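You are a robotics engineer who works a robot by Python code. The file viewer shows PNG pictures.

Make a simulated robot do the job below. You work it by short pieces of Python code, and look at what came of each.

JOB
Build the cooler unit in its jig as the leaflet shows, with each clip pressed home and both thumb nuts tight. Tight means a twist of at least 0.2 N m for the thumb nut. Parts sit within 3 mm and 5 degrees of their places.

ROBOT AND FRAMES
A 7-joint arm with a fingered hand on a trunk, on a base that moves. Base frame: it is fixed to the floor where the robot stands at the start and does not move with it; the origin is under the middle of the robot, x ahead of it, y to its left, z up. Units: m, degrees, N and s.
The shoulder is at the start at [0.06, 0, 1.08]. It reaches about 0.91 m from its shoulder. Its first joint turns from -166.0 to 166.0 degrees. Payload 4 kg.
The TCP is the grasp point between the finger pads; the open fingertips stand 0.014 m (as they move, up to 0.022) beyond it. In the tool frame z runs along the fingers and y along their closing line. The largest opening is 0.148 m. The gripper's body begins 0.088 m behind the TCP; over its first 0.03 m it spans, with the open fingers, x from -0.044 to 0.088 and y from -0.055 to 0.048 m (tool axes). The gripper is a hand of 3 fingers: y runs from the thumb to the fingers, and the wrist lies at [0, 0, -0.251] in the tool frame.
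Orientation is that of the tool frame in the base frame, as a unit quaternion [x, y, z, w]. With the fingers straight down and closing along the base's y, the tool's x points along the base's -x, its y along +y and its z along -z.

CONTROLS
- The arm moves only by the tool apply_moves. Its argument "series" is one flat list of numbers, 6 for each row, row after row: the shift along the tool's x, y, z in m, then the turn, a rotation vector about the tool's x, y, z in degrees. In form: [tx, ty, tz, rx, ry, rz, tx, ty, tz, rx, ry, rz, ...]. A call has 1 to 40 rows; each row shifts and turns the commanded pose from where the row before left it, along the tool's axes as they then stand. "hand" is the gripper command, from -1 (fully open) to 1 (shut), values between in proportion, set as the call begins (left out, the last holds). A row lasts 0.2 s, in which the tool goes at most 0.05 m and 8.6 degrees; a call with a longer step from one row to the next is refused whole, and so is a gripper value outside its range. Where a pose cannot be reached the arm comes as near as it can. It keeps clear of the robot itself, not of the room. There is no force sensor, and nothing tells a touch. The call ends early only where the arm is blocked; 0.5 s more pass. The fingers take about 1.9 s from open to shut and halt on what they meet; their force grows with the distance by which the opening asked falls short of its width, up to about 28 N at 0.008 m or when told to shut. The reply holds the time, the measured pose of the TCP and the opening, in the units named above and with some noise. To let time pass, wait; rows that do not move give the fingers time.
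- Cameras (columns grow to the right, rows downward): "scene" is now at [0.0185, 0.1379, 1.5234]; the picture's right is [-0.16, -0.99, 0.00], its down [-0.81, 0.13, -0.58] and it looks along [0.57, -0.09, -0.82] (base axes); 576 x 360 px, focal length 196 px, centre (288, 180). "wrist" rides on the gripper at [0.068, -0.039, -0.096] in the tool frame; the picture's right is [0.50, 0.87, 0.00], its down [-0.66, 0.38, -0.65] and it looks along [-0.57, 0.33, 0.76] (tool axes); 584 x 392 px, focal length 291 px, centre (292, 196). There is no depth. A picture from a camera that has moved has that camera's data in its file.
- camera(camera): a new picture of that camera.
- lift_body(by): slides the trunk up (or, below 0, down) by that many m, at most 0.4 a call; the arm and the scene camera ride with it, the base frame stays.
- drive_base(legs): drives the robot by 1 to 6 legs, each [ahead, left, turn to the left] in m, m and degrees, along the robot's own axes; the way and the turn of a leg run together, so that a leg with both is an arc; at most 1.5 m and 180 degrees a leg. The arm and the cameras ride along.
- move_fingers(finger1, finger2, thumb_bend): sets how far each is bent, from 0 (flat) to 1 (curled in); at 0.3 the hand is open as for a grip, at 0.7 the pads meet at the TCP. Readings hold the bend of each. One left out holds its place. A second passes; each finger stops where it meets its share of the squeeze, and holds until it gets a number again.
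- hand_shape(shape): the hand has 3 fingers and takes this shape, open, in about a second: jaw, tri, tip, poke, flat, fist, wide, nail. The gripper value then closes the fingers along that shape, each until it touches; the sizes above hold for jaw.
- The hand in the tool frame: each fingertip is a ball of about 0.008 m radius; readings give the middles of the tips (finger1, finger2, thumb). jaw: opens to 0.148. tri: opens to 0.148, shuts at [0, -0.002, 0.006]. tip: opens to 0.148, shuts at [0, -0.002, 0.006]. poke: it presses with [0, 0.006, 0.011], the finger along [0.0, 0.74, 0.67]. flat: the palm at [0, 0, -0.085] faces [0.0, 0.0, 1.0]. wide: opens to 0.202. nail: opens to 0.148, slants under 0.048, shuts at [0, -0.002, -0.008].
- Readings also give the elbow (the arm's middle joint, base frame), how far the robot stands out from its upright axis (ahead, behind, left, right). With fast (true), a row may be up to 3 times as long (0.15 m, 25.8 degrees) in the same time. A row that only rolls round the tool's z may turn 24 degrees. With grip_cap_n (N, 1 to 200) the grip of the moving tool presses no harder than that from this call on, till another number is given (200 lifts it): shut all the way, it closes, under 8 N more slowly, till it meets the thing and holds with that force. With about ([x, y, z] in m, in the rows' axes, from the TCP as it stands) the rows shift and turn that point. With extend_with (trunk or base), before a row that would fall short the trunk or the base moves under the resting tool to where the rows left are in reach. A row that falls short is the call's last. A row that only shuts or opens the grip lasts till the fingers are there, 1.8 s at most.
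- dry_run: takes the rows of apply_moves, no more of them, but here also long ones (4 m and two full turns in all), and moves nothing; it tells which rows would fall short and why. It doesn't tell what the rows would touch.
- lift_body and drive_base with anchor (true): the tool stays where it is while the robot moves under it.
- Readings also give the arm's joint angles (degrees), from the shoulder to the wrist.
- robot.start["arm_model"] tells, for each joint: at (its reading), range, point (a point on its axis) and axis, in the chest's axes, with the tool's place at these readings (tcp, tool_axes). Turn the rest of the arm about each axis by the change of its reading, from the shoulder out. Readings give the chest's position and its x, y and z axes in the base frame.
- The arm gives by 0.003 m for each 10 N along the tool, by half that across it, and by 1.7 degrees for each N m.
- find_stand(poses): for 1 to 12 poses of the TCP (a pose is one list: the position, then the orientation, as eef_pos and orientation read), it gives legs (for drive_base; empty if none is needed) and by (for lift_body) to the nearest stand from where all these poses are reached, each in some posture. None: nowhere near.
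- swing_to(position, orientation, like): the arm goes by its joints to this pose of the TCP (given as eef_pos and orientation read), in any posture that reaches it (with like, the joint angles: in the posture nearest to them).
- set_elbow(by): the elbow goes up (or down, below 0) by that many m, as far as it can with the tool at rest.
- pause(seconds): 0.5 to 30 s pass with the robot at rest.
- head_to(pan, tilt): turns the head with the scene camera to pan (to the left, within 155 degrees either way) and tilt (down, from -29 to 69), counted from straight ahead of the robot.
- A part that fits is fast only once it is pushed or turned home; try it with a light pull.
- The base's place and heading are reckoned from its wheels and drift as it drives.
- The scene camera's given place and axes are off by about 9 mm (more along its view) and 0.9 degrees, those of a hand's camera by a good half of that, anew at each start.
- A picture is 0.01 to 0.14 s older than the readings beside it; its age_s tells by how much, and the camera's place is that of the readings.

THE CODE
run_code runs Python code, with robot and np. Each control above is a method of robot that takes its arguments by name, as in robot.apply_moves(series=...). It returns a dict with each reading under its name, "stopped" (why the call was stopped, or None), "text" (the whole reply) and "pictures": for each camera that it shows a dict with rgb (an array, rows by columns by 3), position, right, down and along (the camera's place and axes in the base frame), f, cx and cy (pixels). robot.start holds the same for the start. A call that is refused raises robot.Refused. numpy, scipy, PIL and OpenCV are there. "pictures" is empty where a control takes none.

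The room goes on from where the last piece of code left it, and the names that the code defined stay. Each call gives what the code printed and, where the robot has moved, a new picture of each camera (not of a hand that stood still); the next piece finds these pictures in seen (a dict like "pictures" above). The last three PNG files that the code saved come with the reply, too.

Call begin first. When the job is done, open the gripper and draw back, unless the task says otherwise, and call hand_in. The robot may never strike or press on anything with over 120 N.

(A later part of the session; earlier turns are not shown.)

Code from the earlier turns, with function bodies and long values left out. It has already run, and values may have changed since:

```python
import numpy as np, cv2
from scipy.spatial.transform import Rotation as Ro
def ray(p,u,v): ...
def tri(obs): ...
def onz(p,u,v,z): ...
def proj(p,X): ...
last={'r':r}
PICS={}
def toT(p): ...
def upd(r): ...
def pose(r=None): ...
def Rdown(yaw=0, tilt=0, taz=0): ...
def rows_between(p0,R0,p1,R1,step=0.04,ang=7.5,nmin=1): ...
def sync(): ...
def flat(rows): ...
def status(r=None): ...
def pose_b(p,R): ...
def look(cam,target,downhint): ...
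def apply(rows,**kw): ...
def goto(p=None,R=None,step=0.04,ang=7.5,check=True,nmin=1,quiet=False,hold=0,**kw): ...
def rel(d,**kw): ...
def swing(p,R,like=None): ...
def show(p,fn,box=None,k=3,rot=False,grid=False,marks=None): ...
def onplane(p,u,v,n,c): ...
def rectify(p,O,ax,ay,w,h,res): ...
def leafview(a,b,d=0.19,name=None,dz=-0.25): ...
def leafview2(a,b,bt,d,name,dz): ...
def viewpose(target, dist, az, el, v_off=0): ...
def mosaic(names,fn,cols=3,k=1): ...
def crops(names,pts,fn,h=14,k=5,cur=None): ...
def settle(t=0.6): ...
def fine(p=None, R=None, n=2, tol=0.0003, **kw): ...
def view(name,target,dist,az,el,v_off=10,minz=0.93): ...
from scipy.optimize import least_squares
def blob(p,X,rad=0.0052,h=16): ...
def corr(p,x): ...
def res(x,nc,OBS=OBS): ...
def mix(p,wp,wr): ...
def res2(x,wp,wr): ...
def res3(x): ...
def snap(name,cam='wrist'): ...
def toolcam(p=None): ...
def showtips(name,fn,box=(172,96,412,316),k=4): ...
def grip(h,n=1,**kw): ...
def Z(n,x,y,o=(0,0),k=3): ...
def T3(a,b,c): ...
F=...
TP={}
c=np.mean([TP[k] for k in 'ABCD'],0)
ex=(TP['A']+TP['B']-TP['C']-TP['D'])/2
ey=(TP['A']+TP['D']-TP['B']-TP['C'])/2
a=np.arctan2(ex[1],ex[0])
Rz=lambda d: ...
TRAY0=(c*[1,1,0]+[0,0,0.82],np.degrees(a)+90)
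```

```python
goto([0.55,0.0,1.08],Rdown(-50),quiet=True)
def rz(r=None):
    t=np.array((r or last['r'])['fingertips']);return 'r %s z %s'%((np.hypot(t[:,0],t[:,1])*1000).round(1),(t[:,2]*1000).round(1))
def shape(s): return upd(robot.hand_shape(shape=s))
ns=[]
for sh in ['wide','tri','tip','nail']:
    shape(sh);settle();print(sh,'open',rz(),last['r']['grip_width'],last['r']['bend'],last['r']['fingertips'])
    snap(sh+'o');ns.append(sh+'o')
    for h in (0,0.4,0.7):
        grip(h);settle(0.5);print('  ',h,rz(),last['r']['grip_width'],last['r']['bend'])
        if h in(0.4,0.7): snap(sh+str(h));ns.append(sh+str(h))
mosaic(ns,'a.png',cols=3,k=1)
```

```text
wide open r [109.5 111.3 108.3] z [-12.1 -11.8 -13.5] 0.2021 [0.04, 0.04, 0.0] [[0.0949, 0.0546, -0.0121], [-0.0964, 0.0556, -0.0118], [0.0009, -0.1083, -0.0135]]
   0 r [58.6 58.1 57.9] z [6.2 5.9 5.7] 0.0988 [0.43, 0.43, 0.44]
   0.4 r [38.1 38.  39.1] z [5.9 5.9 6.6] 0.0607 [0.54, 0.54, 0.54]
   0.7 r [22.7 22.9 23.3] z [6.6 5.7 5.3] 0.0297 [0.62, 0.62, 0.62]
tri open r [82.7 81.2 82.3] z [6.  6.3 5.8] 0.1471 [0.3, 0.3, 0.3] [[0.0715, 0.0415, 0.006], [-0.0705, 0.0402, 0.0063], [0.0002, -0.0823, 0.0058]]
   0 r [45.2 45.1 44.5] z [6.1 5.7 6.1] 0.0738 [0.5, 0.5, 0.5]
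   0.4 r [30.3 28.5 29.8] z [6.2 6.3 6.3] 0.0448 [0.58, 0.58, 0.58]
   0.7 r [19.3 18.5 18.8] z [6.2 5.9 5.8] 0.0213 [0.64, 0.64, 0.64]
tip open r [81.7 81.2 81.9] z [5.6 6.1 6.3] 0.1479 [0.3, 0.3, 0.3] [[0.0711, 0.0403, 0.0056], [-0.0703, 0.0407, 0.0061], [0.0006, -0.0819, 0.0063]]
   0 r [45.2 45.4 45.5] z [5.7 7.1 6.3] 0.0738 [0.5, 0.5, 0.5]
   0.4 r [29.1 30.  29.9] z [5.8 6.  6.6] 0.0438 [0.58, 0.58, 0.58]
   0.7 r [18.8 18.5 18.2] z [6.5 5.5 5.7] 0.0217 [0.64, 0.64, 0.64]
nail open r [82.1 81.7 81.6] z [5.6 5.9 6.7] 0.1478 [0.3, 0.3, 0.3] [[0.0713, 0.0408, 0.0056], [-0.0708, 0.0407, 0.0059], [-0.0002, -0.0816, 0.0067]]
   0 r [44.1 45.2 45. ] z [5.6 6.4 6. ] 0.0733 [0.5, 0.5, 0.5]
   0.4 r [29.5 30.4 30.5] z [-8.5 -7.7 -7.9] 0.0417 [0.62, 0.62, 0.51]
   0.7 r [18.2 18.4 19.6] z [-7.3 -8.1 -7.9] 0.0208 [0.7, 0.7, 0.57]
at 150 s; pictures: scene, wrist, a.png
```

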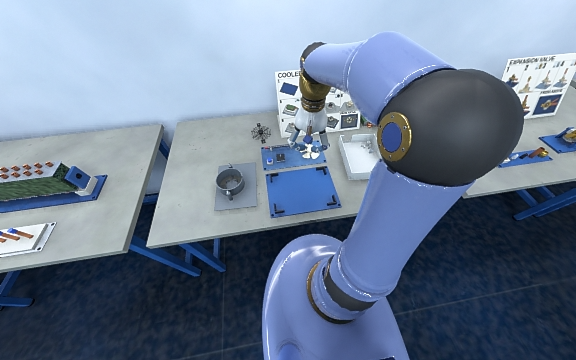

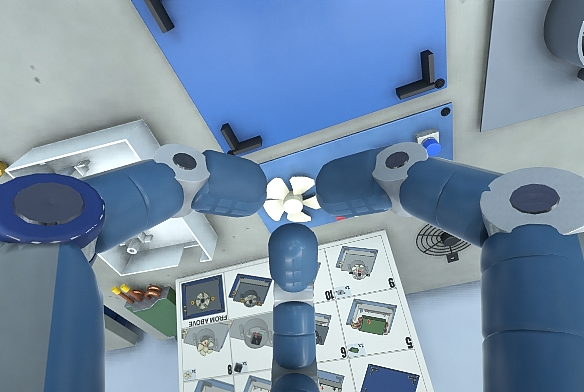

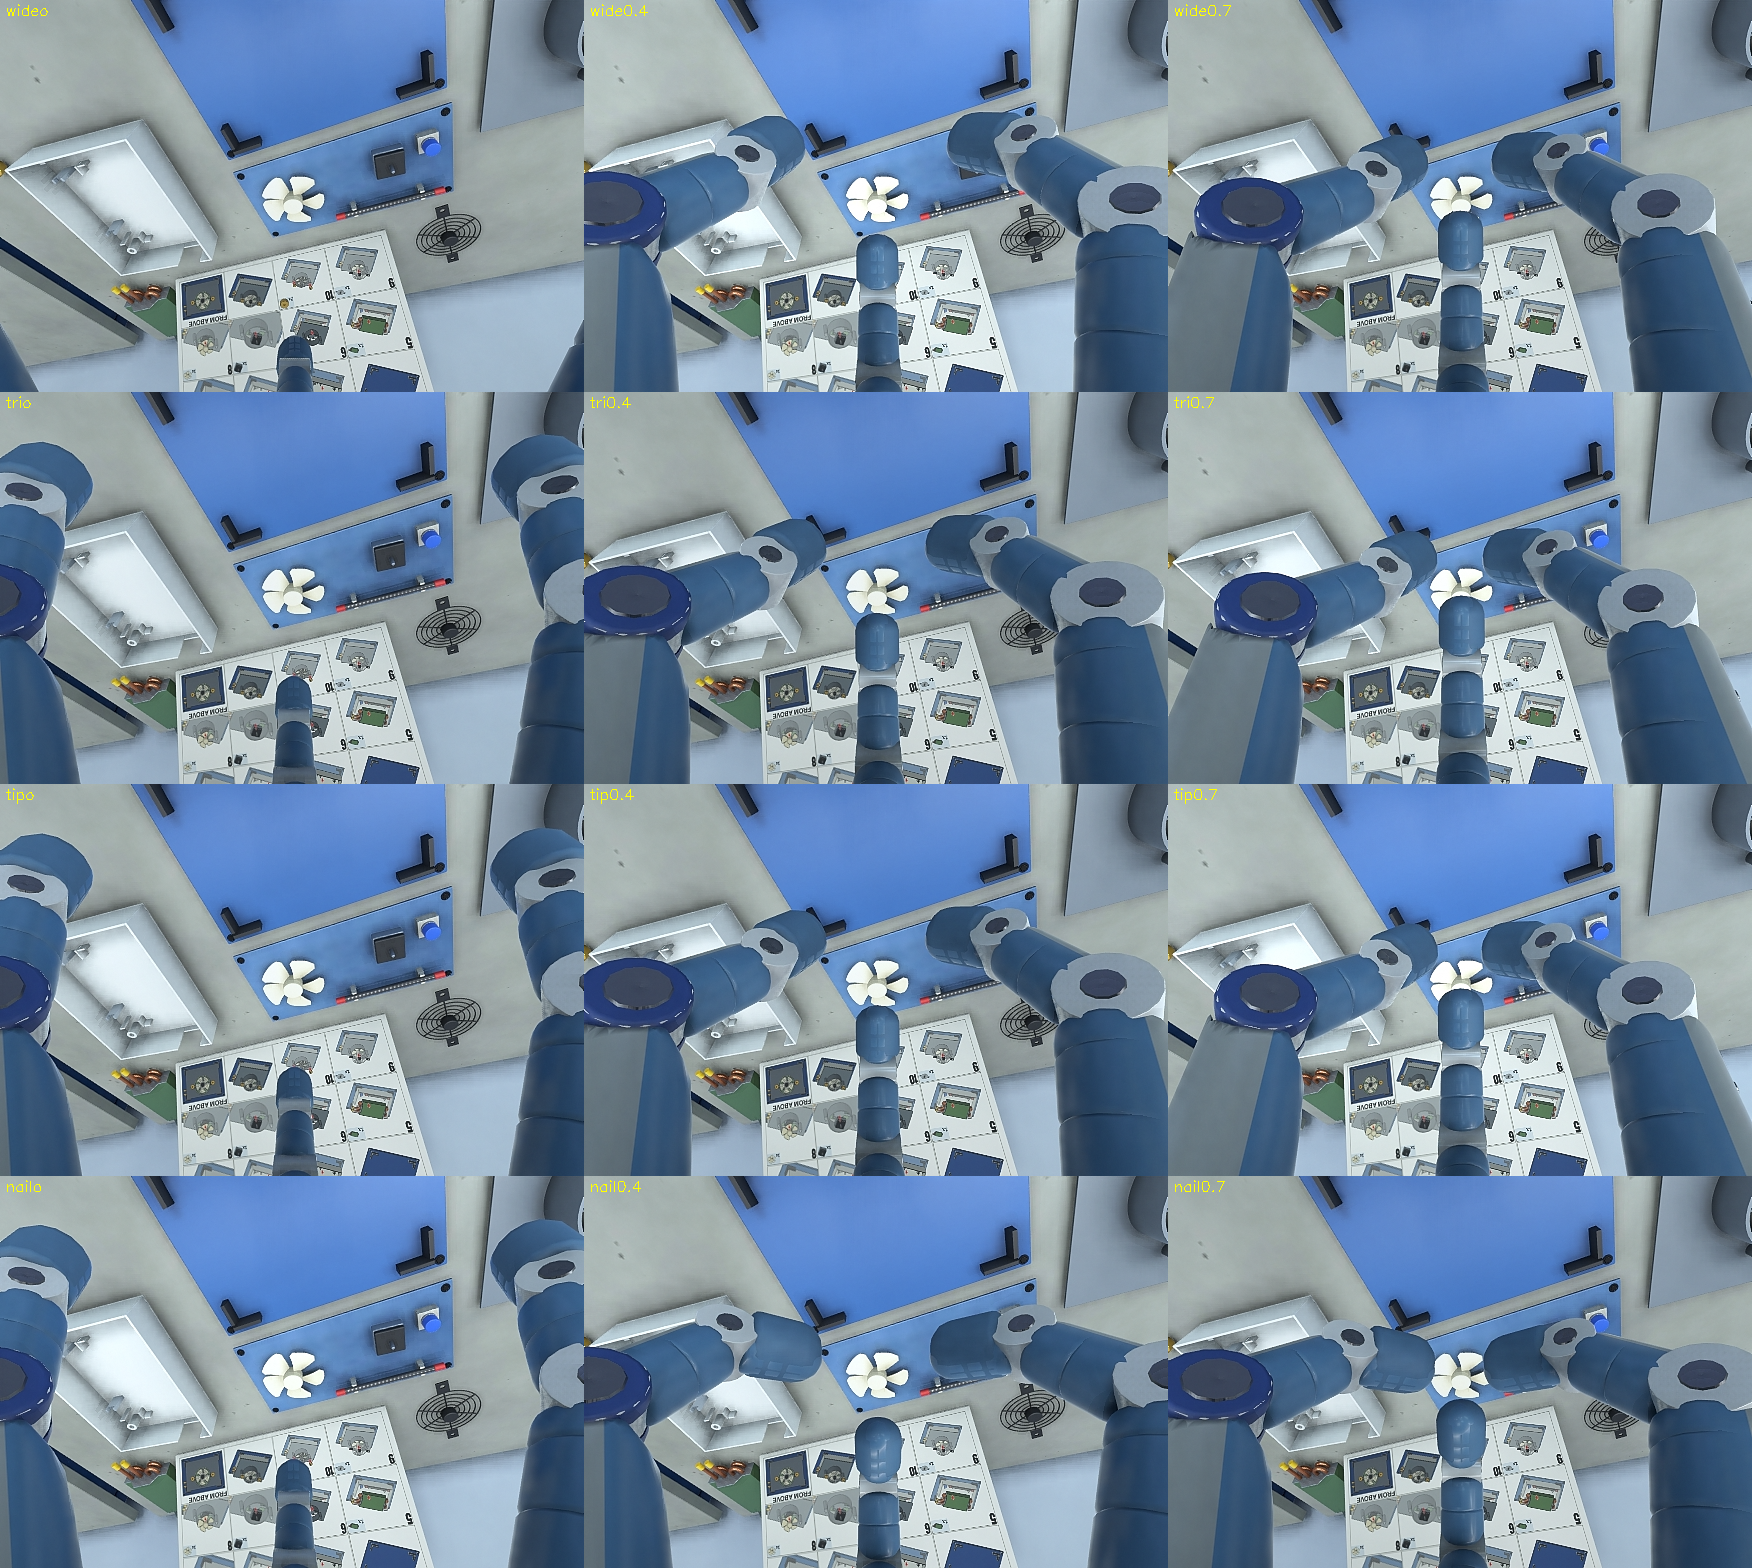

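```python
q=toolcam();u1=np.array([0.866,0.5,0]);n1=np.array([0.5,-0.866,0])
for nm,uvs in {'r19':[(379,158),(476,206)],'r30':[(415,142),(519,206)],'r38':[(440,133),(551,199)],'r82':[(558,95)],'nail30':[(438,148)],'nail18':[(398,160),(534,201)],'shut':[(345,173),(428,221)]}.items():
    out=[]
    for uv,off in zip(uvs,(0.0095,0.0115)):
        X=onplane(q,*uv,n1,off);out.append((round(X@u1*1000,1),round(X[2]*1000,1)))
    print(nm,out)
shape('jaw');ns=[]
for b in (0,0.1,0.2,0.5,0.8,1.0):
    r=upd(robot.move_fingers(finger1=b,finger2=0.3,thumb_bend=0.3));settle(0.5);print(b,last['r']['fingertips'][0],last['r']['bend']);snap('b%s'%b);ns.append('b%s'%b)
for sh in ('poke','flat','fist'):
    shape(sh);settle();print(sh,last['r']['fingertips'],last['r']['bend']);snap(sh);ns.append(sh)
mosaic(ns,'a.png')
shape('jaw')
```

```text
r19 [(np.float64(35.4), np.float64(-11.7)), (np.float64(48.7), np.float64(-41.9))]
r30 [(np.float64(45.9), np.float64(-11.9)), (np.float64(54.5), np.float64(-45.2))]
r38 [(np.float64(52.5), np.float64(-12.8)), (np.float64(59.1), np.float64(-46.0))]
r82 [(np.float64(77.0), np.float64(-18.1))]
nail30 [(np.float64(49.8), np.float64(-18.4))]
nail18 [(np.float64(39.8), np.float64(-16.2)), (np.float64(56.9), np.float64(-45.2))]
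shut [(np.float64(24.5), np.float64(-11.5)), (np.float64(39.5), np.float64(-41.4))]
0 [0.0972, 0.0553, -0.0128] [0.0, 0.3, 0.13]
0.1 [0.0912, 0.0522, -0.0068] [0.1, 0.3, 0.17]
0.2 [0.0817, 0.0472, -0.0004] [0.19, 0.3, 0.24]
0.5 [0.0431, 0.0255, 0.0077] [0.47, 0.3, 0.31]
0.8 [-0.0066, -0.004, -0.0086] [0.8, 0.3, 0.31]
1.0 [-0.0186, -0.0098, -0.0463] [1.0, 0.3, 0.3]
poke [[0.017, 0.0104, -0.0325], [-0.0159, 0.01, -0.033], [-0.0005, -0.0002, 0.0059]] [0.78, 0.78, 0.9]
flat [[0.0133, 0.012, 0.0137], [-0.0147, 0.0079, 0.0159], [-0.0005, 0.0331, -0.0097]] [0.61, 0.61, 0.77]
fist [[-0.0149, -0.0097, -0.0175], [0.014, -0.0201, -0.0367], [0.0, 0.0334, -0.0359]] [0.86, 0.97, 1.0]
at 167 s; pictures: scene, wrist, a.png
```

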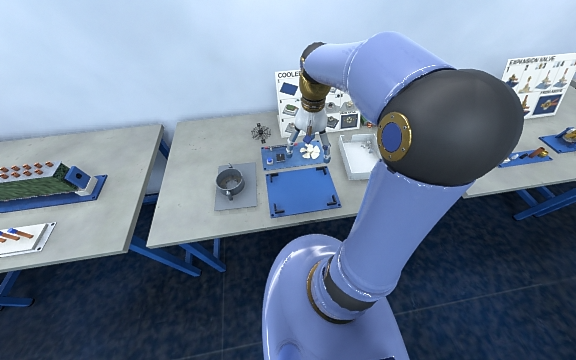

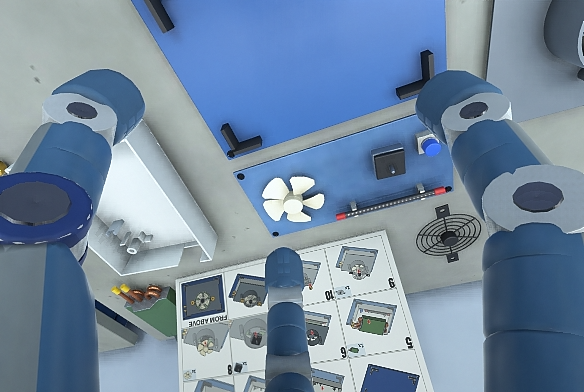

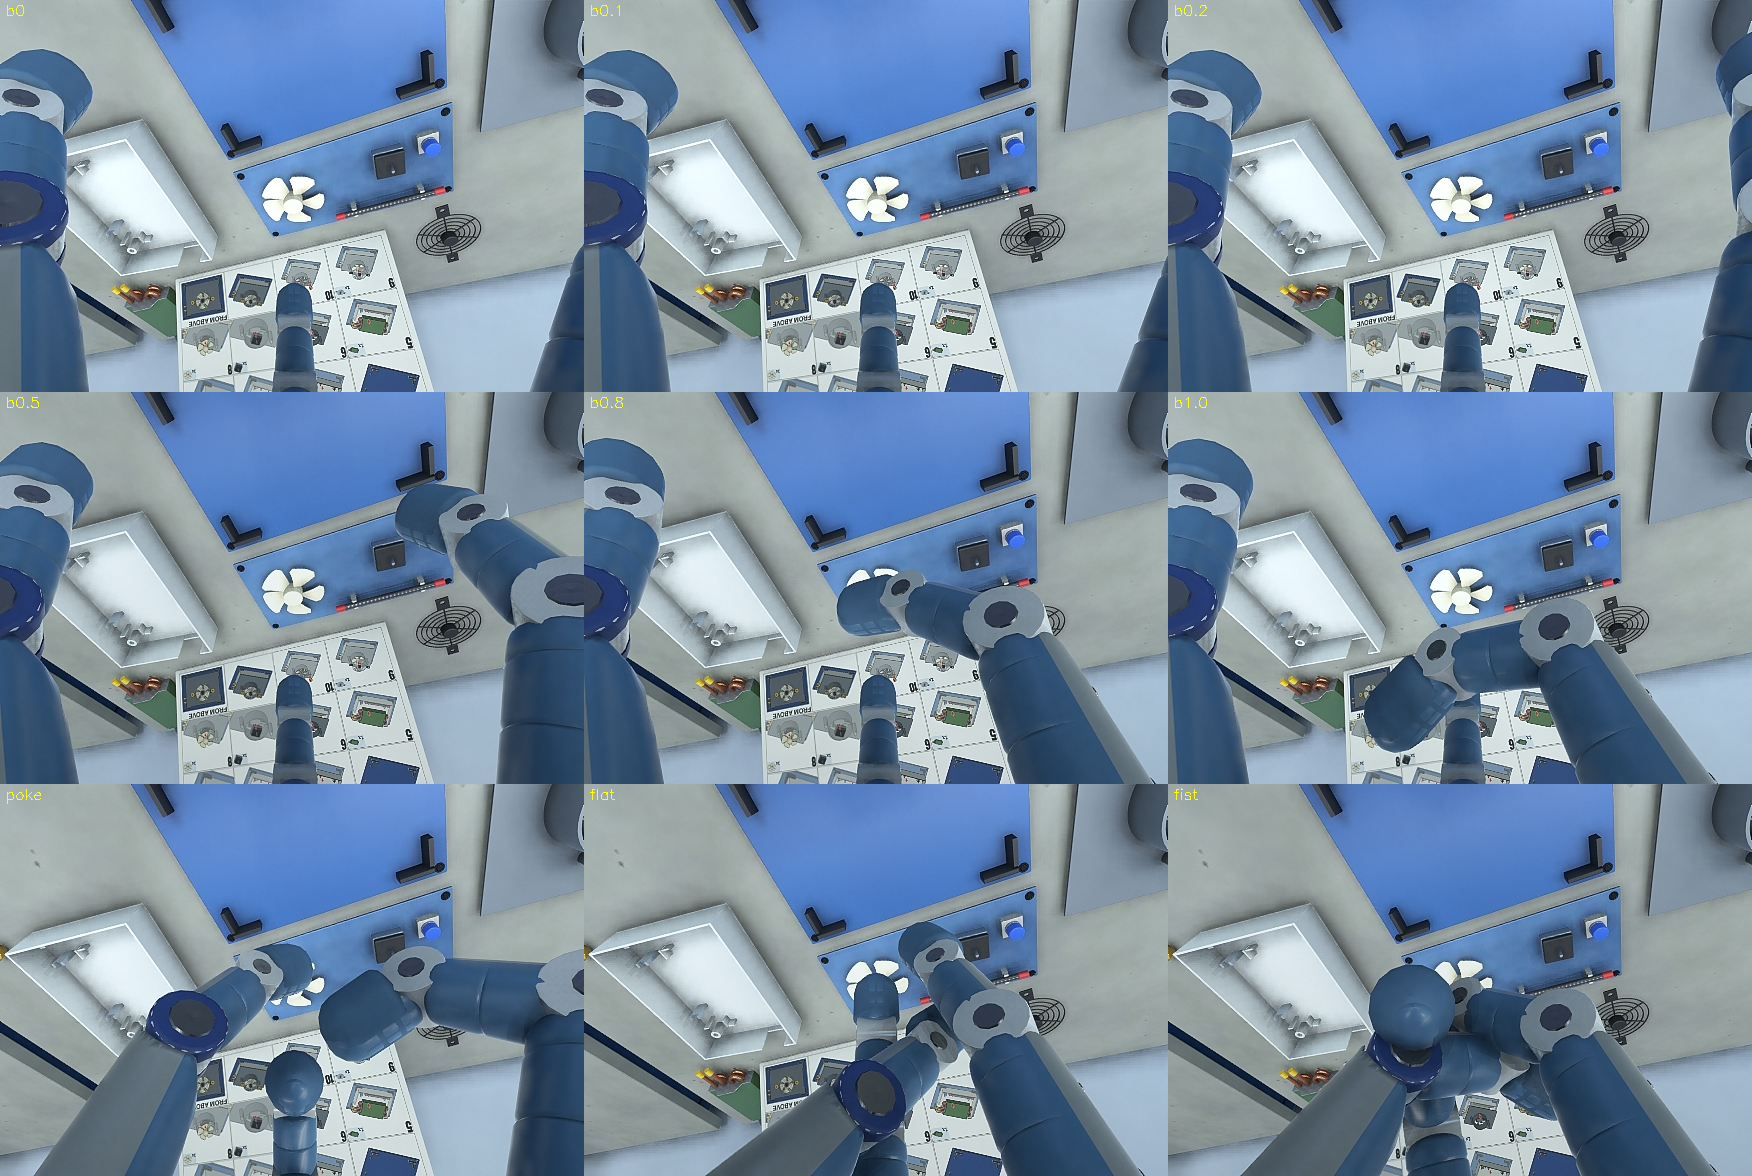

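```python
shape('wide');settle()
goto([0.62,0.05,1.03],Rdown(-30),quiet=True)
for n,tg,az,el,dist in [('p0',[0.745,0.10,0.835],0,35,0.205),('p1',[0.745,0.10,0.835],-70,45,0.19),('p2',[0.76,0.09,0.835],-170,70,0.21)]:
    try:
        if n=='p2': goto([0.70,0.1,1.0],Rdown(-160),quiet=True)
        view(n,tg,dist,az,el,v_off=0,minz=0.872);status()
    except Exception as e: print(n,e)
for n,f in zip(['p0','p1','p2'],'abc'):
    if n in PICS: show(n,f+'.png',box=(100,60,500,320),k=4,grid=20)
```

```text
t 172 p [0.6795 0.1013 0.8798] z-axis [ 0.241 -0.001 -0.97 ] yaw -29.2 grip 0.2011 bend [0.06, 0.04, 0.0] | err mm [3.  1.8 1.3] deg [0.1 0.1 0.1]
t 176 p [0.7293 0.1469 0.8804] z-axis [ 0.02  -0.063 -0.998] yaw -100.0 grip 0.2011 bend [0.06, 0.04, 0.0] | err mm [1.7 0.6 1.3] deg [ 0.3  0.1 -0.1]
t 180 p [0.7926 0.0972 0.9151] z-axis [ 0.355  0.06  -0.933] yaw 161.5 grip 0.2011 bend [0.06, 0.04, 0.0] | err mm [0.2 1.  0.4] deg [-0.2 -0.2 -0.2]
at 180 s; pictures: scene, wrist, a.png, b.png, c.png
```

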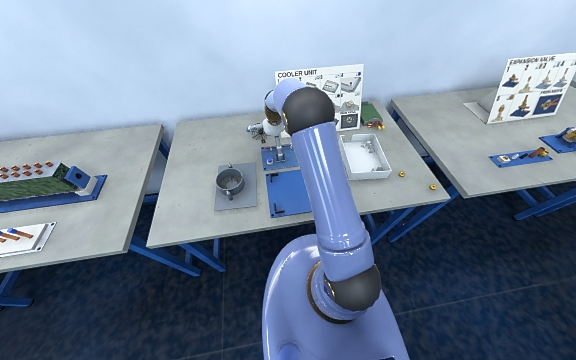

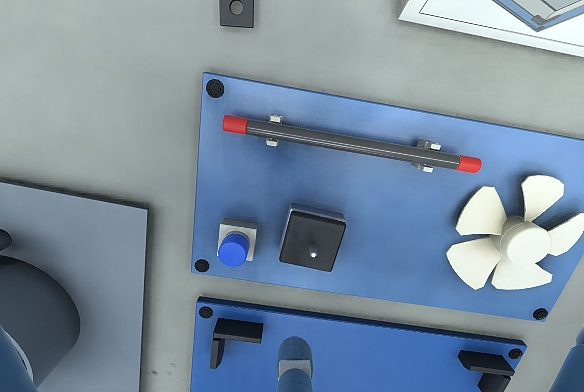

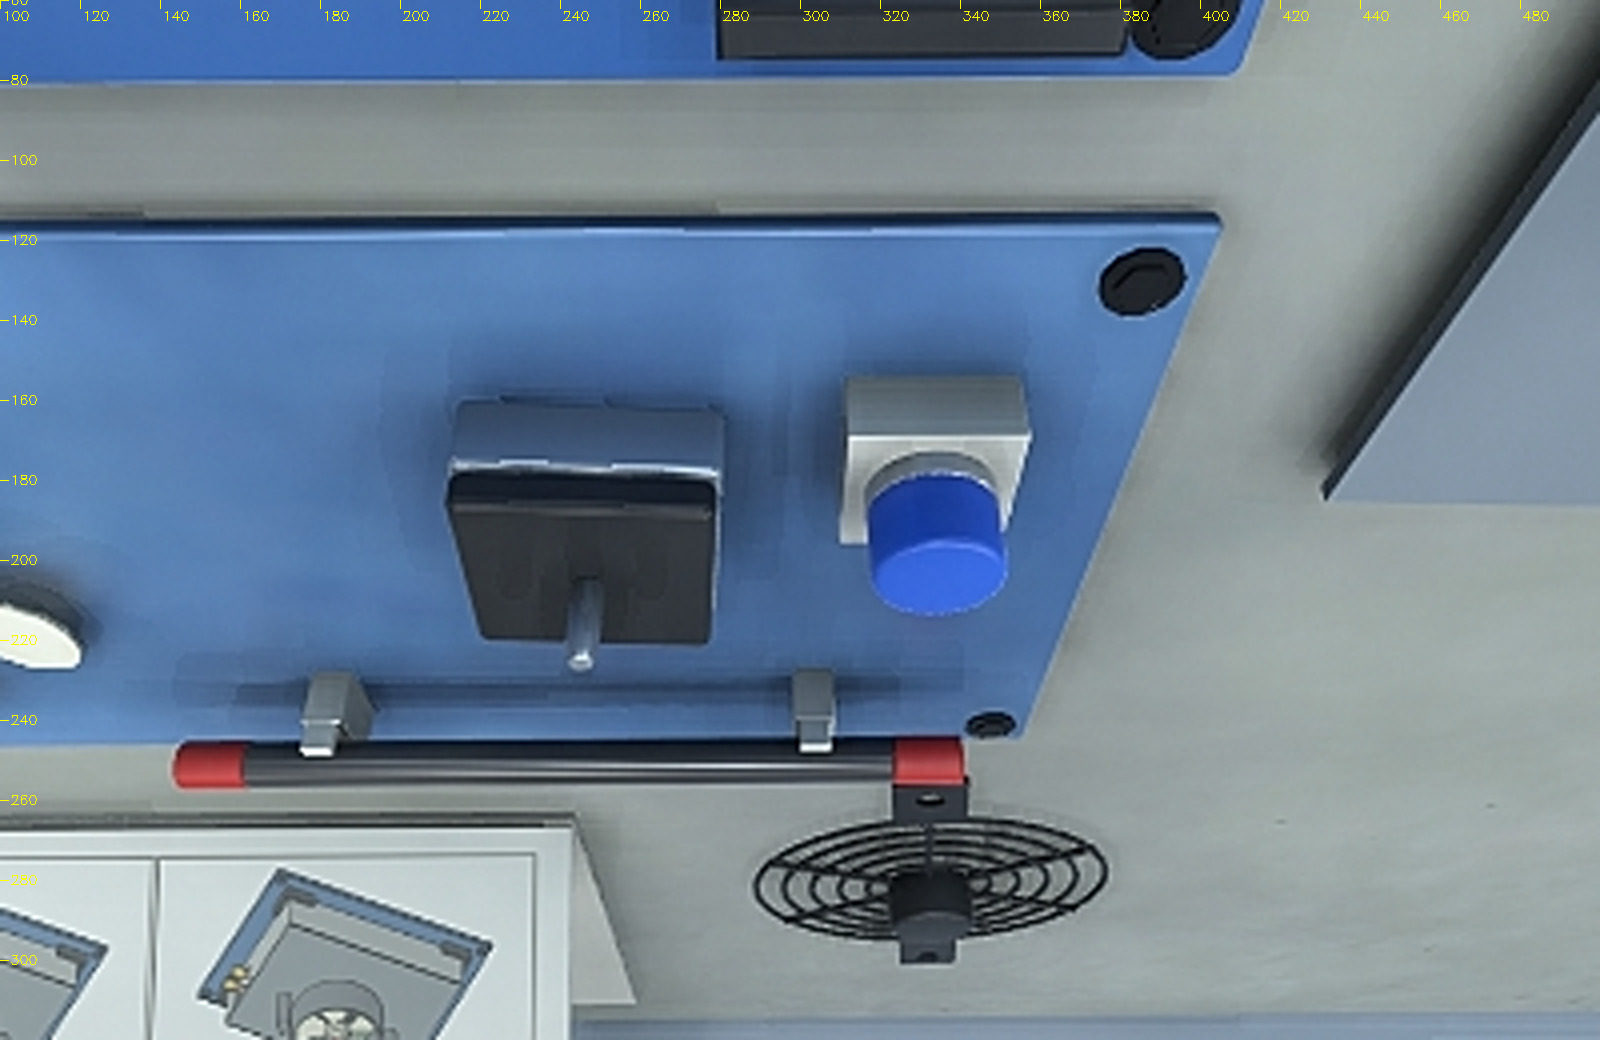

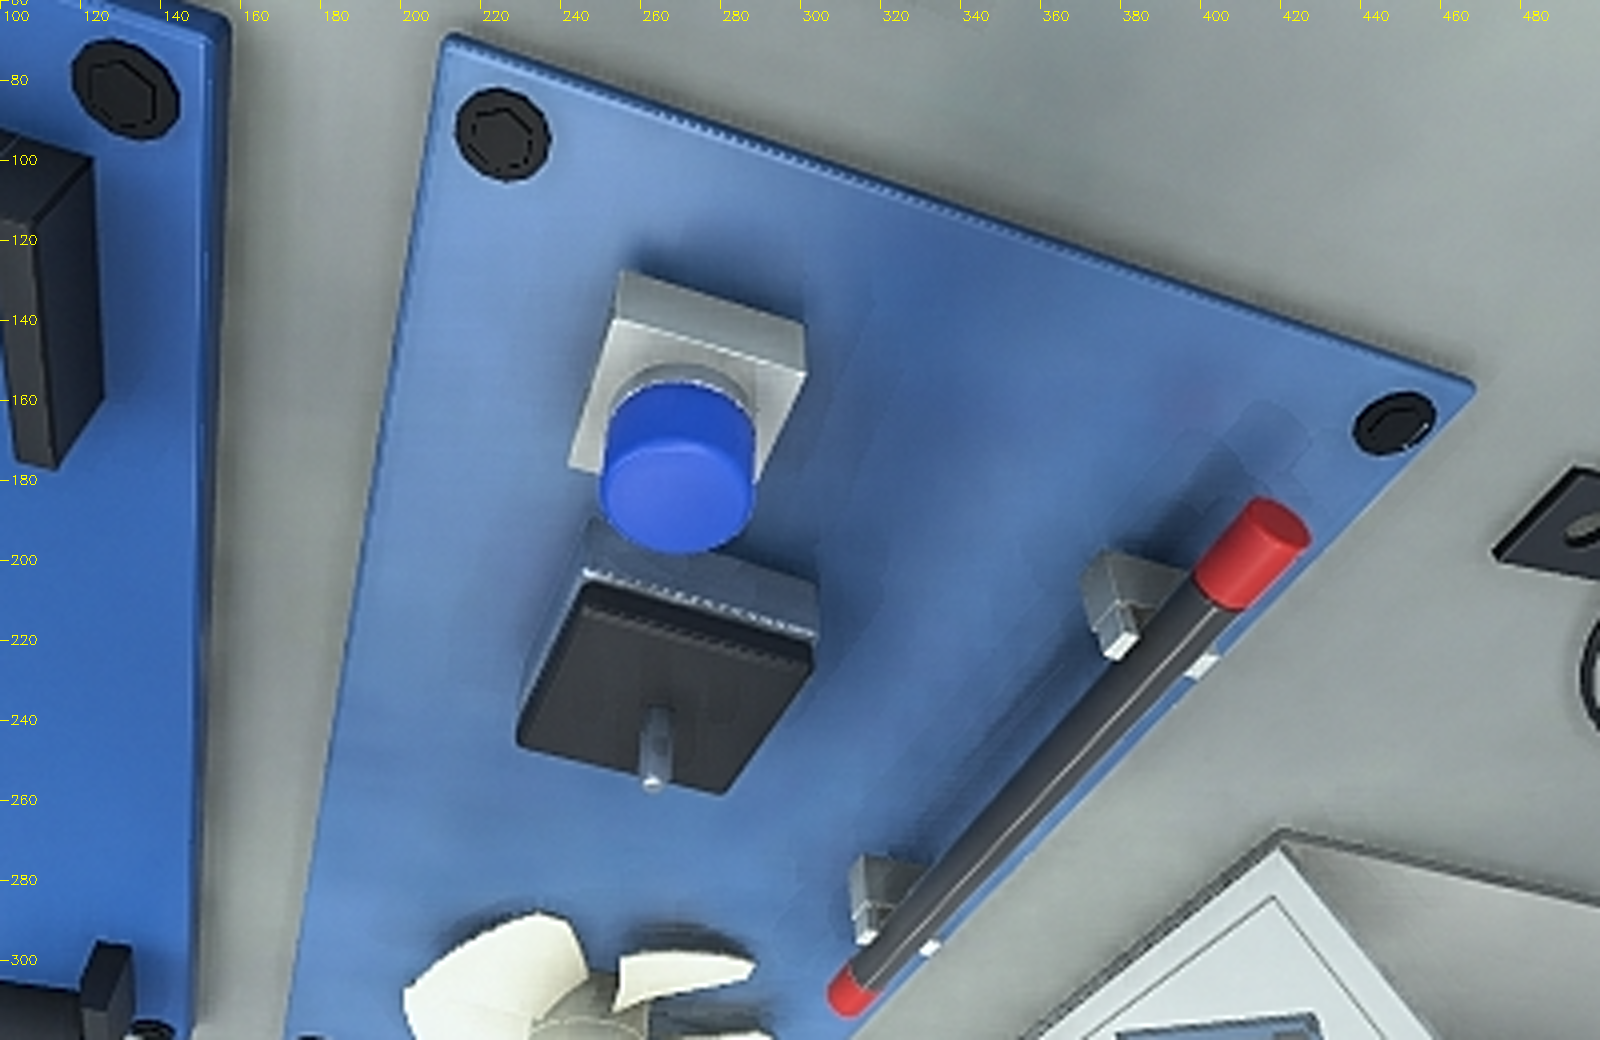

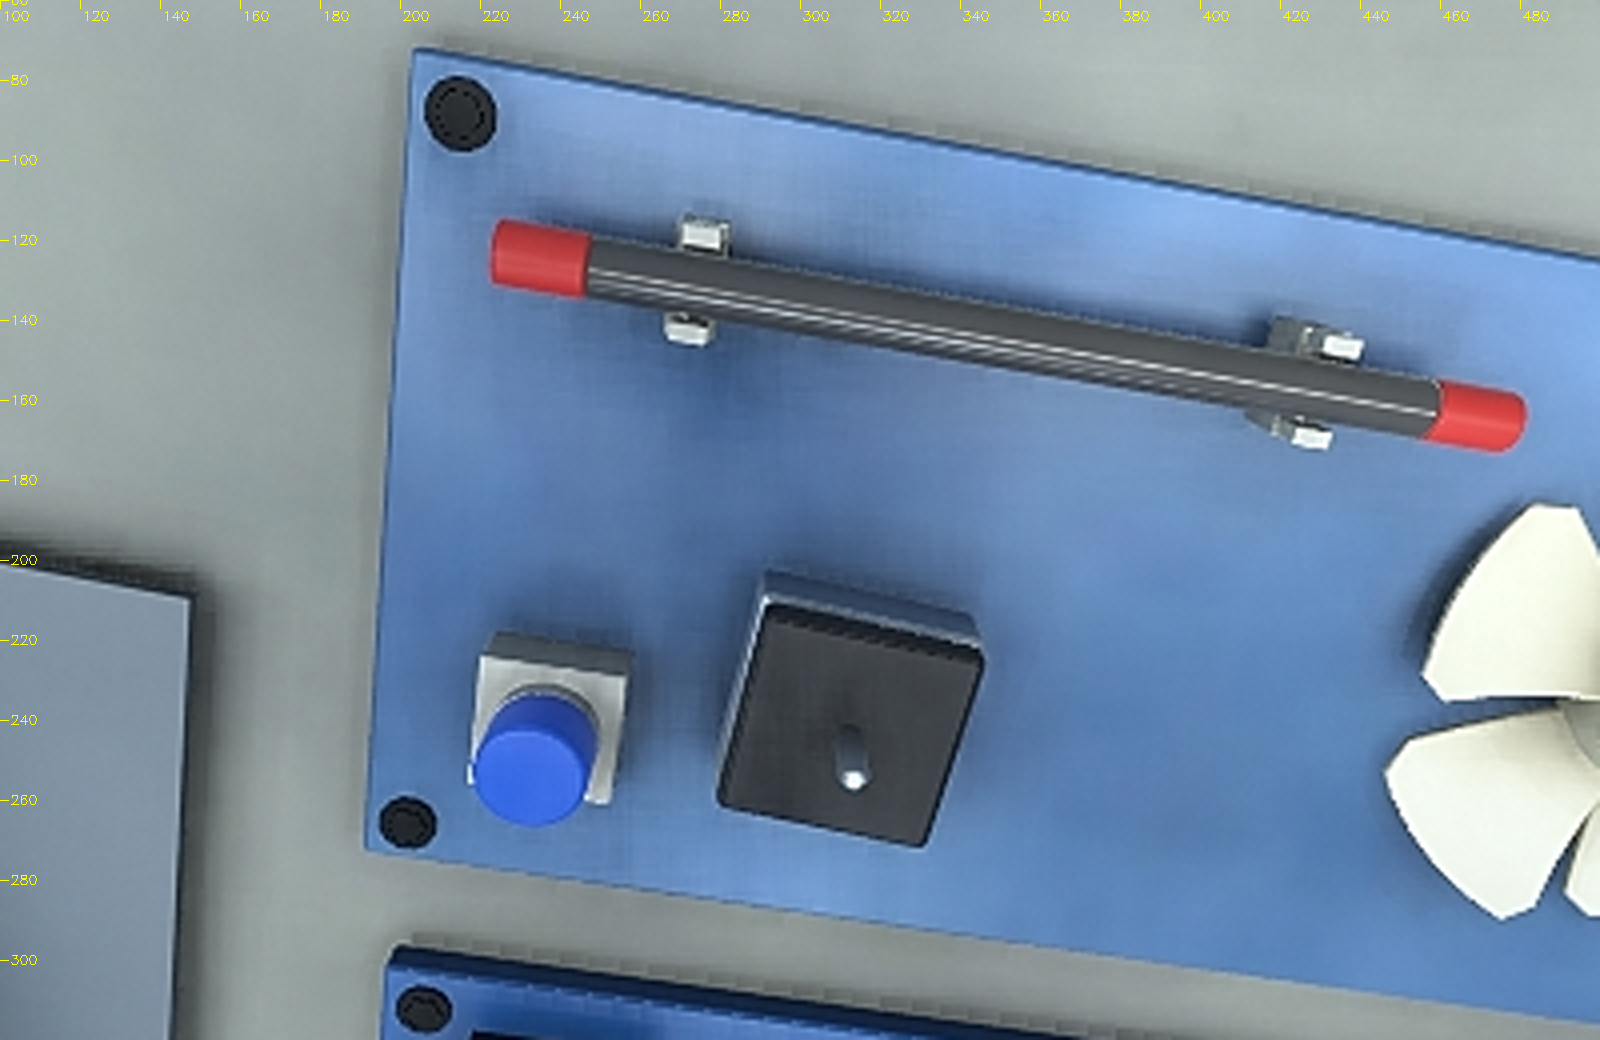

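```python
def TN(ns,o,k,*uv):
    return tri([Z(n,*a,o,k) for n,a in zip(ns,uv) if a])
PP={}
for k_,v in {'screw':((1142,281),(502,134),(408,822)),'screw2':((990,725),(1394,423),(460,113)),'thermoTop':((939,577),(676,497),(531,777)),'blockNL':((1031,436),(613,319),(468,782)),'blockFR':((840,543),None,(628,676)),'blockFL':(None,(806,373),(480,654)),
 'shaftTop':((580,661),(652,783),(853,779)),'motNL':((714,517),(580,606),(717,803)),'motNR':((450,505),(514,744),(925,849)),'motFR':((480,639),(724,796),(986,664)),'motFL':((712,646),(814,670),(768,621)),
 'rodL':((962,762),(1281,525),(493,251)),'rodR':((178,765),(843,1000),(1515,421)),'earNL':((816,746),(1119,644),(686,333)),'earNR':((317,751),(867,937),(1311,438))}.items():
    PP[k_],e=TN(['p0','p1','p2'],(100,60),4,*v);print(k_,PP[k_],e)
goto([0.68,0.2,1.02],Rdown(-200),quiet=True)
for n,tg,az,el,dist in [('l0',[0.62,0.29,0.84],-180,86,0.235),('l1',[0.62,0.29,0.84],-100,60,0.23),('l2',[0.62,0.29,0.84],0,60,0.23)]:
    try:
        view(n,tg,dist,az,el,v_off=0,minz=0.885);status()
    except Exception as e: print(n,e)
for n,f in zip(['l0','l1','l2'],'abc'):
    if n in PICS: show(n,f+'.png',box=(100,20,500,372),k=3,grid=20)
```

```text
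screw [0.6948 0.1515 0.8244] [0.0003, 0.0007, 0.0007]
screw2 [0.8266 0.1505 0.8247] [0.0003, 0.0002, 0.0004]
thermoTop [0.7255 0.1252 0.8513] [0.0004, 0.0006, 0.0006]
blockNL [0.713  0.1382 0.836 ] [0.0003, 0.0008, 0.0008]
blockFR [0.7392 0.1124 0.8358] [0.0003, 0.0003]
blockFL [0.7386 0.1382 0.8355] [0.0007, 0.0007]
shaftTop [0.7371 0.0732 0.8577] [0.0007, 0.0005, 0.0009]
motNL [0.7202 0.0934 0.8438] [0.0008, 0.0011, 0.0011]
motNR [0.717  0.0561 0.8437] [0.0005, 0.0007, 0.0006]
motFR [0.7544 0.0529 0.8437] [0.0006, 0.0001, 0.0007]
motFL [0.7568 0.0909 0.8441] [0.0001, 0.0001, 0.0001]
rodL [0.8083 0.1399 0.8421] [0.0002, 0.0005, 0.0006]
rodR [ 0.8071 -0.0208  0.8412] [0.0004, 0.0006, 0.0008]
earNL [0.8007 0.1099 0.8417] [0.0003, 0.0004, 0.0007]
earNR [0.7998 0.0104 0.8421] [0.0005, 0.0004, 0.0008]
t 184 p [0.6333 0.2919 0.9521] z-axis [ 0.604  0.    -0.797] yaw 155.1 grip 0.2011 bend [0.06, 0.04, 0.0] | err mm [1.8 1.4 1.5] deg [-0.  -0.2 -0.2]
t 188 p [0.631  0.3464 0.9323] z-axis [ 0.03   0.188 -0.982] yaw -129.7 grip 0.2011 bend [0.06, 0.04, 0.0] | err mm [1.7 0.9 2.3] deg [ 0.1  0.1 -0.1]
t 192 p [0.5653 0.2919 0.9321] z-axis [-0.187  0.002 -0.982] yaw -29.8 grip 0.2011 bend [0.06, 0.04, 0.0] | err mm [1.5 2.4 2.1] deg [ 0.2 -0.1 -0.2]
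at 192 s; pictures: scene, wrist, a.png, b.png, c.png
```

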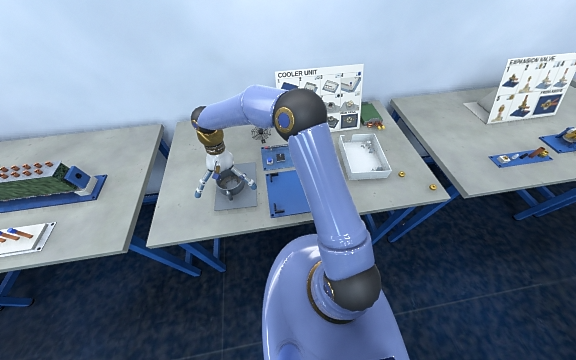

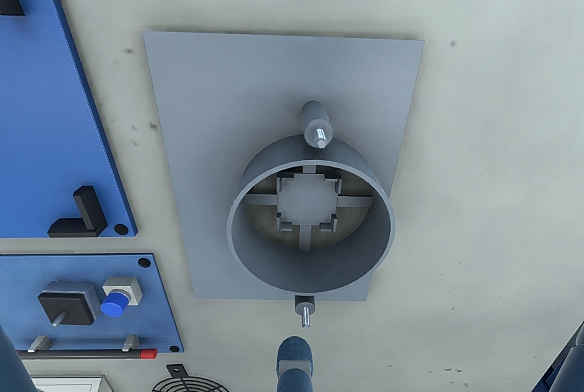

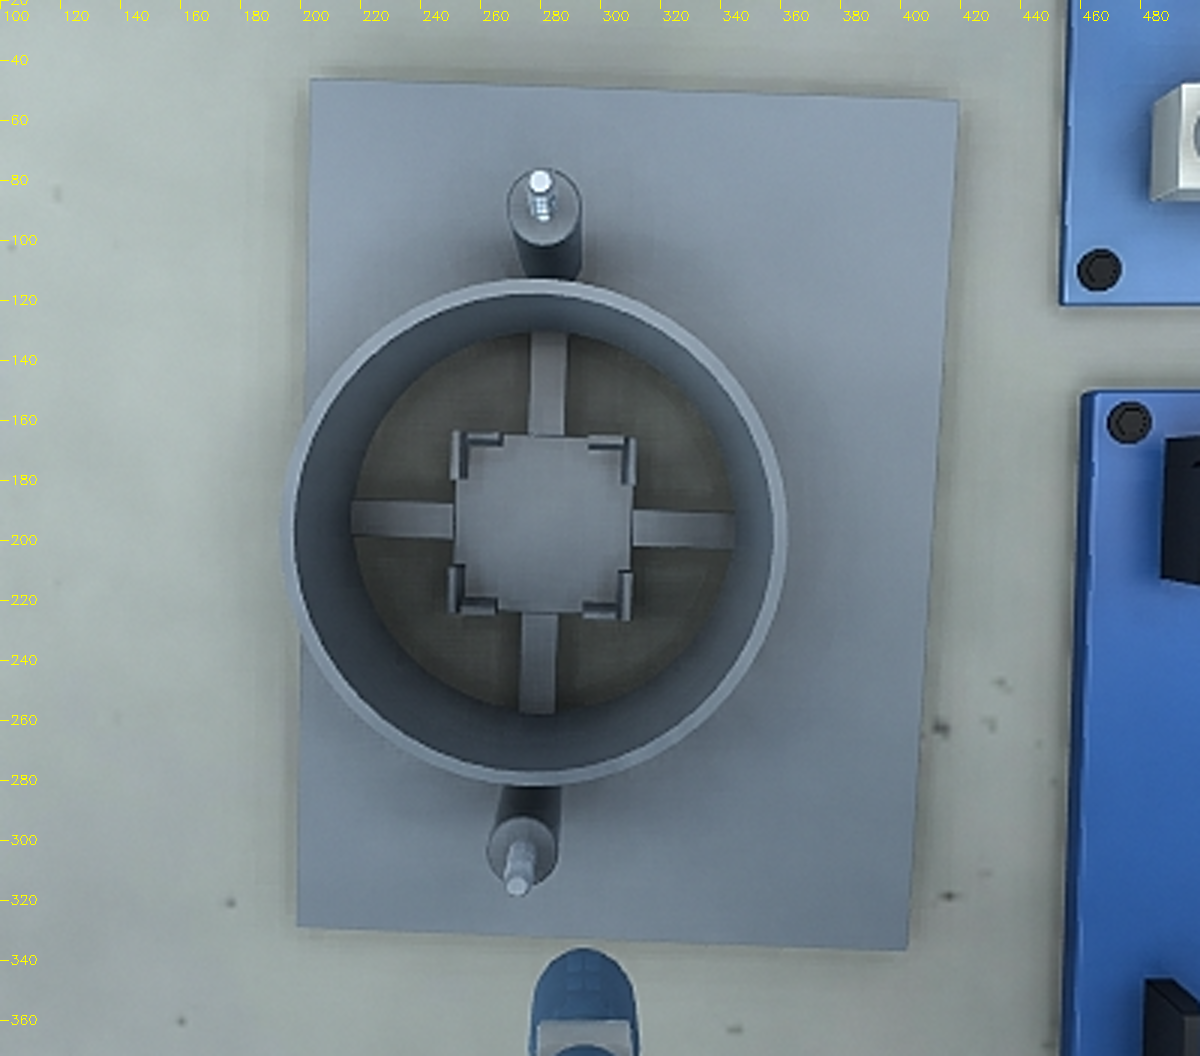

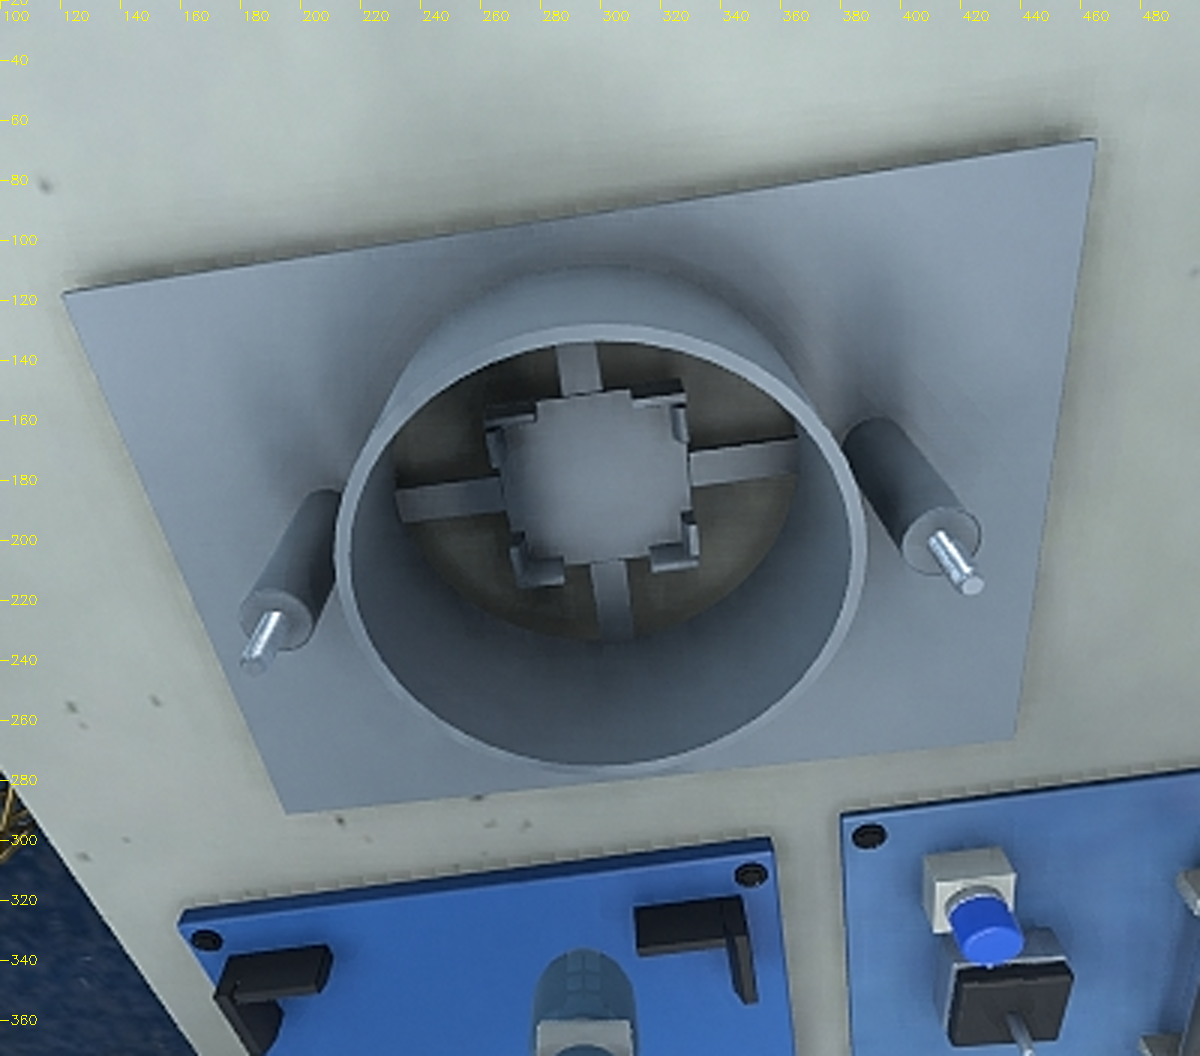

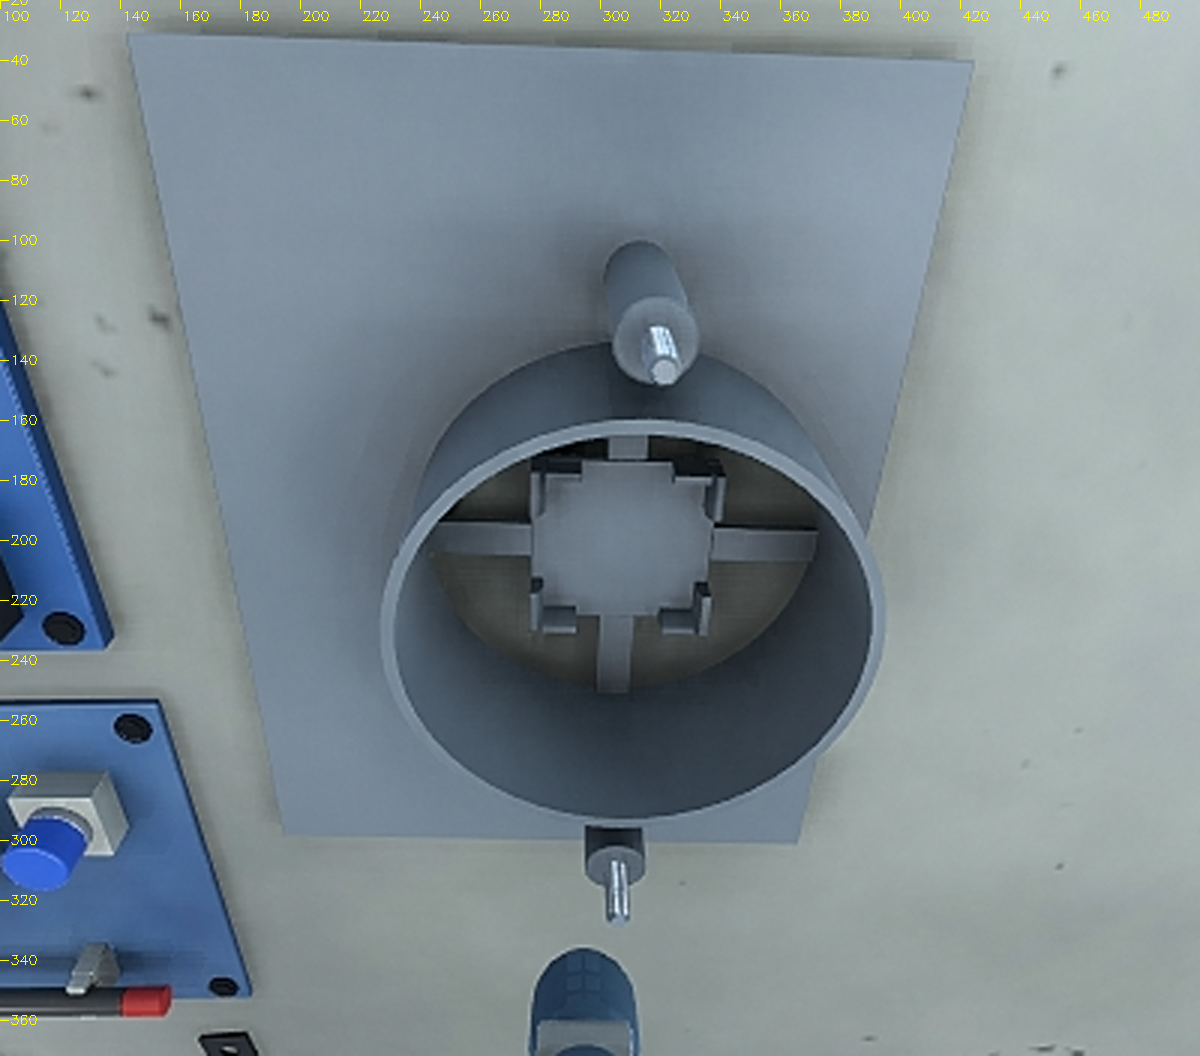

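```python
LP={}
for k_,v in {'FL':((310,79),(1096,141),(797,843)),'FR':((959,101),(1014,738),(283,833)),'NR':((906,950),(286,814),(127,33)),'NL':((297,926),(63,295),(974,62)),
 'studF':((540,181),(972,584),(618,918)),'studN':((517,886),(252,662),(664,371)),'postF':((544,207),(942,540),(616,864)),'postN':((523,852),(276,620),(657,340)),
 'gFL':((452,430),(686,396),(708,635)),'gNR':((631,620),(517,586),(531,473)),'gNL':((448,612),(486,419),(725,478)),'gFR':((635,438),(699,568),(533,633))}.items():
    LP[k_],e=TN(['l0','l1','l2'],(100,20),3,*v);print(k_,LP[k_],e)
c=np.mean([LP[k] for k in ('FL','FR','NR','NL')],0);ex=(LP['FL']+LP['FR']-LP['NL']-LP['NR'])/2;ey=(LP['FL']+LP['NL']-LP['FR']-LP['NR'])/2
print(c,np.linalg.norm(ex),np.linalg.norm(ey),np.degrees(np.arctan2(ex[1],ex[0])),np.degrees(np.arctan2(ey[1],ey[0])))
LID0=(c.copy(),np.degrees(np.arctan2(ex[1],ex[0]))+90)
for k in LP: print(k,((Rz(LID0[1]).T@(LP[k]-LID0[0]))*1000).round(1))
# ring
for z in (0.872,0.876,0.88):
  for n,pts in [('l0',[(280,528),(788,535),(540,278),(530,786)]),('l1',[(335,550),(867,540),(600,323),(600,775)]),('l2',[(380,625),(886,622),(632,419),(625,828)])]:
    P=np.array([onz(*Z(n,*a,(100,20)),z) for a in pts])
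    s_=least_squares(lambda x:np.hypot(P[:,0]-x[0],P[:,1]-x[1])-x[2],[0.62,0.3,0.05]);print(z,n,s_.x)
show('d1','a.png',box=(130,110,440,290),k=5,grid=10);show('d6','b.png',box=(80,40,310,320),k=4,grid=10)
```

```text
FL [0.7459 0.3617 0.8285] [0.0006, 0.0002, 0.0007]
FR [0.738  0.1918 0.828 ] [0.0007, 0.0003, 0.0006]
NR [0.5086 0.2037 0.8292] [0.0005, 0.0003, 0.0004]
NL [0.5167 0.3726 0.8288] [0.0006, 0.0002, 0.0005]
studF [0.6982 0.299  0.8907] [0.0005, 0.0003, 0.0008]
studN [0.558  0.3061 0.8908] [0.0006, 0.0005, 0.0004]
postF [0.6982 0.2991 0.8747] [0.0007, 0.0003, 0.0009]
postN [0.558  0.3059 0.8755] [0.0006, 0.0002, 0.0005]
gFL [0.6531 0.3252 0.8373] [0.0007, 0.0005, 0.0011]
gNR [0.603  0.2797 0.8365] [0.0009, 0.0005, 0.0007]
gNL [0.6058 0.3274 0.836 ] [0.0005, 0.0, 0.0005]
gFR [0.6504 0.2781 0.8384] [0.0007, 0.0002, 0.0008]
[0.6273 0.2824 0.8286] 0.22953076586229104 0.16960171454995457 -2.848127406001362 87.29934985228448
FL [  85.  -114.5   -0.1]
FR [ -85.  -115.    -0.6]
NR [-84.6 114.6   0.6]
NL [ 84.6 114.9   0.1]
studF [ 20.  -70.   62.1]
studN [20.2 70.4 62.2]
postF [ 20.2 -70.   46.1]
postN [20.  70.4 46.9]
gFL [ 44.  -23.6   8.7]
gNR [-3.9 24.1  7.9]
gNL [43.8 23.7  7.4]
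gFR [ -3.2 -23.3   9.8]
0.872 l0 [0.6279 0.302  0.056 ]
0.872 l1 [0.6277 0.2999 0.0565]
0.872 l2 [0.6312 0.3032 0.0563]
0.876 l0 [0.6282 0.3018 0.0549]
0.876 l1 [0.6281 0.3025 0.055 ]
0.876 l2 [0.628  0.3029 0.0549]
0.88 l0 [0.6285 0.3015 0.0537]
0.88 l1 [0.6284 0.3051 0.0536]
0.88 l2 [0.6249 0.3027 0.0535]
at 192 s; pictures: a.png, b.png
```

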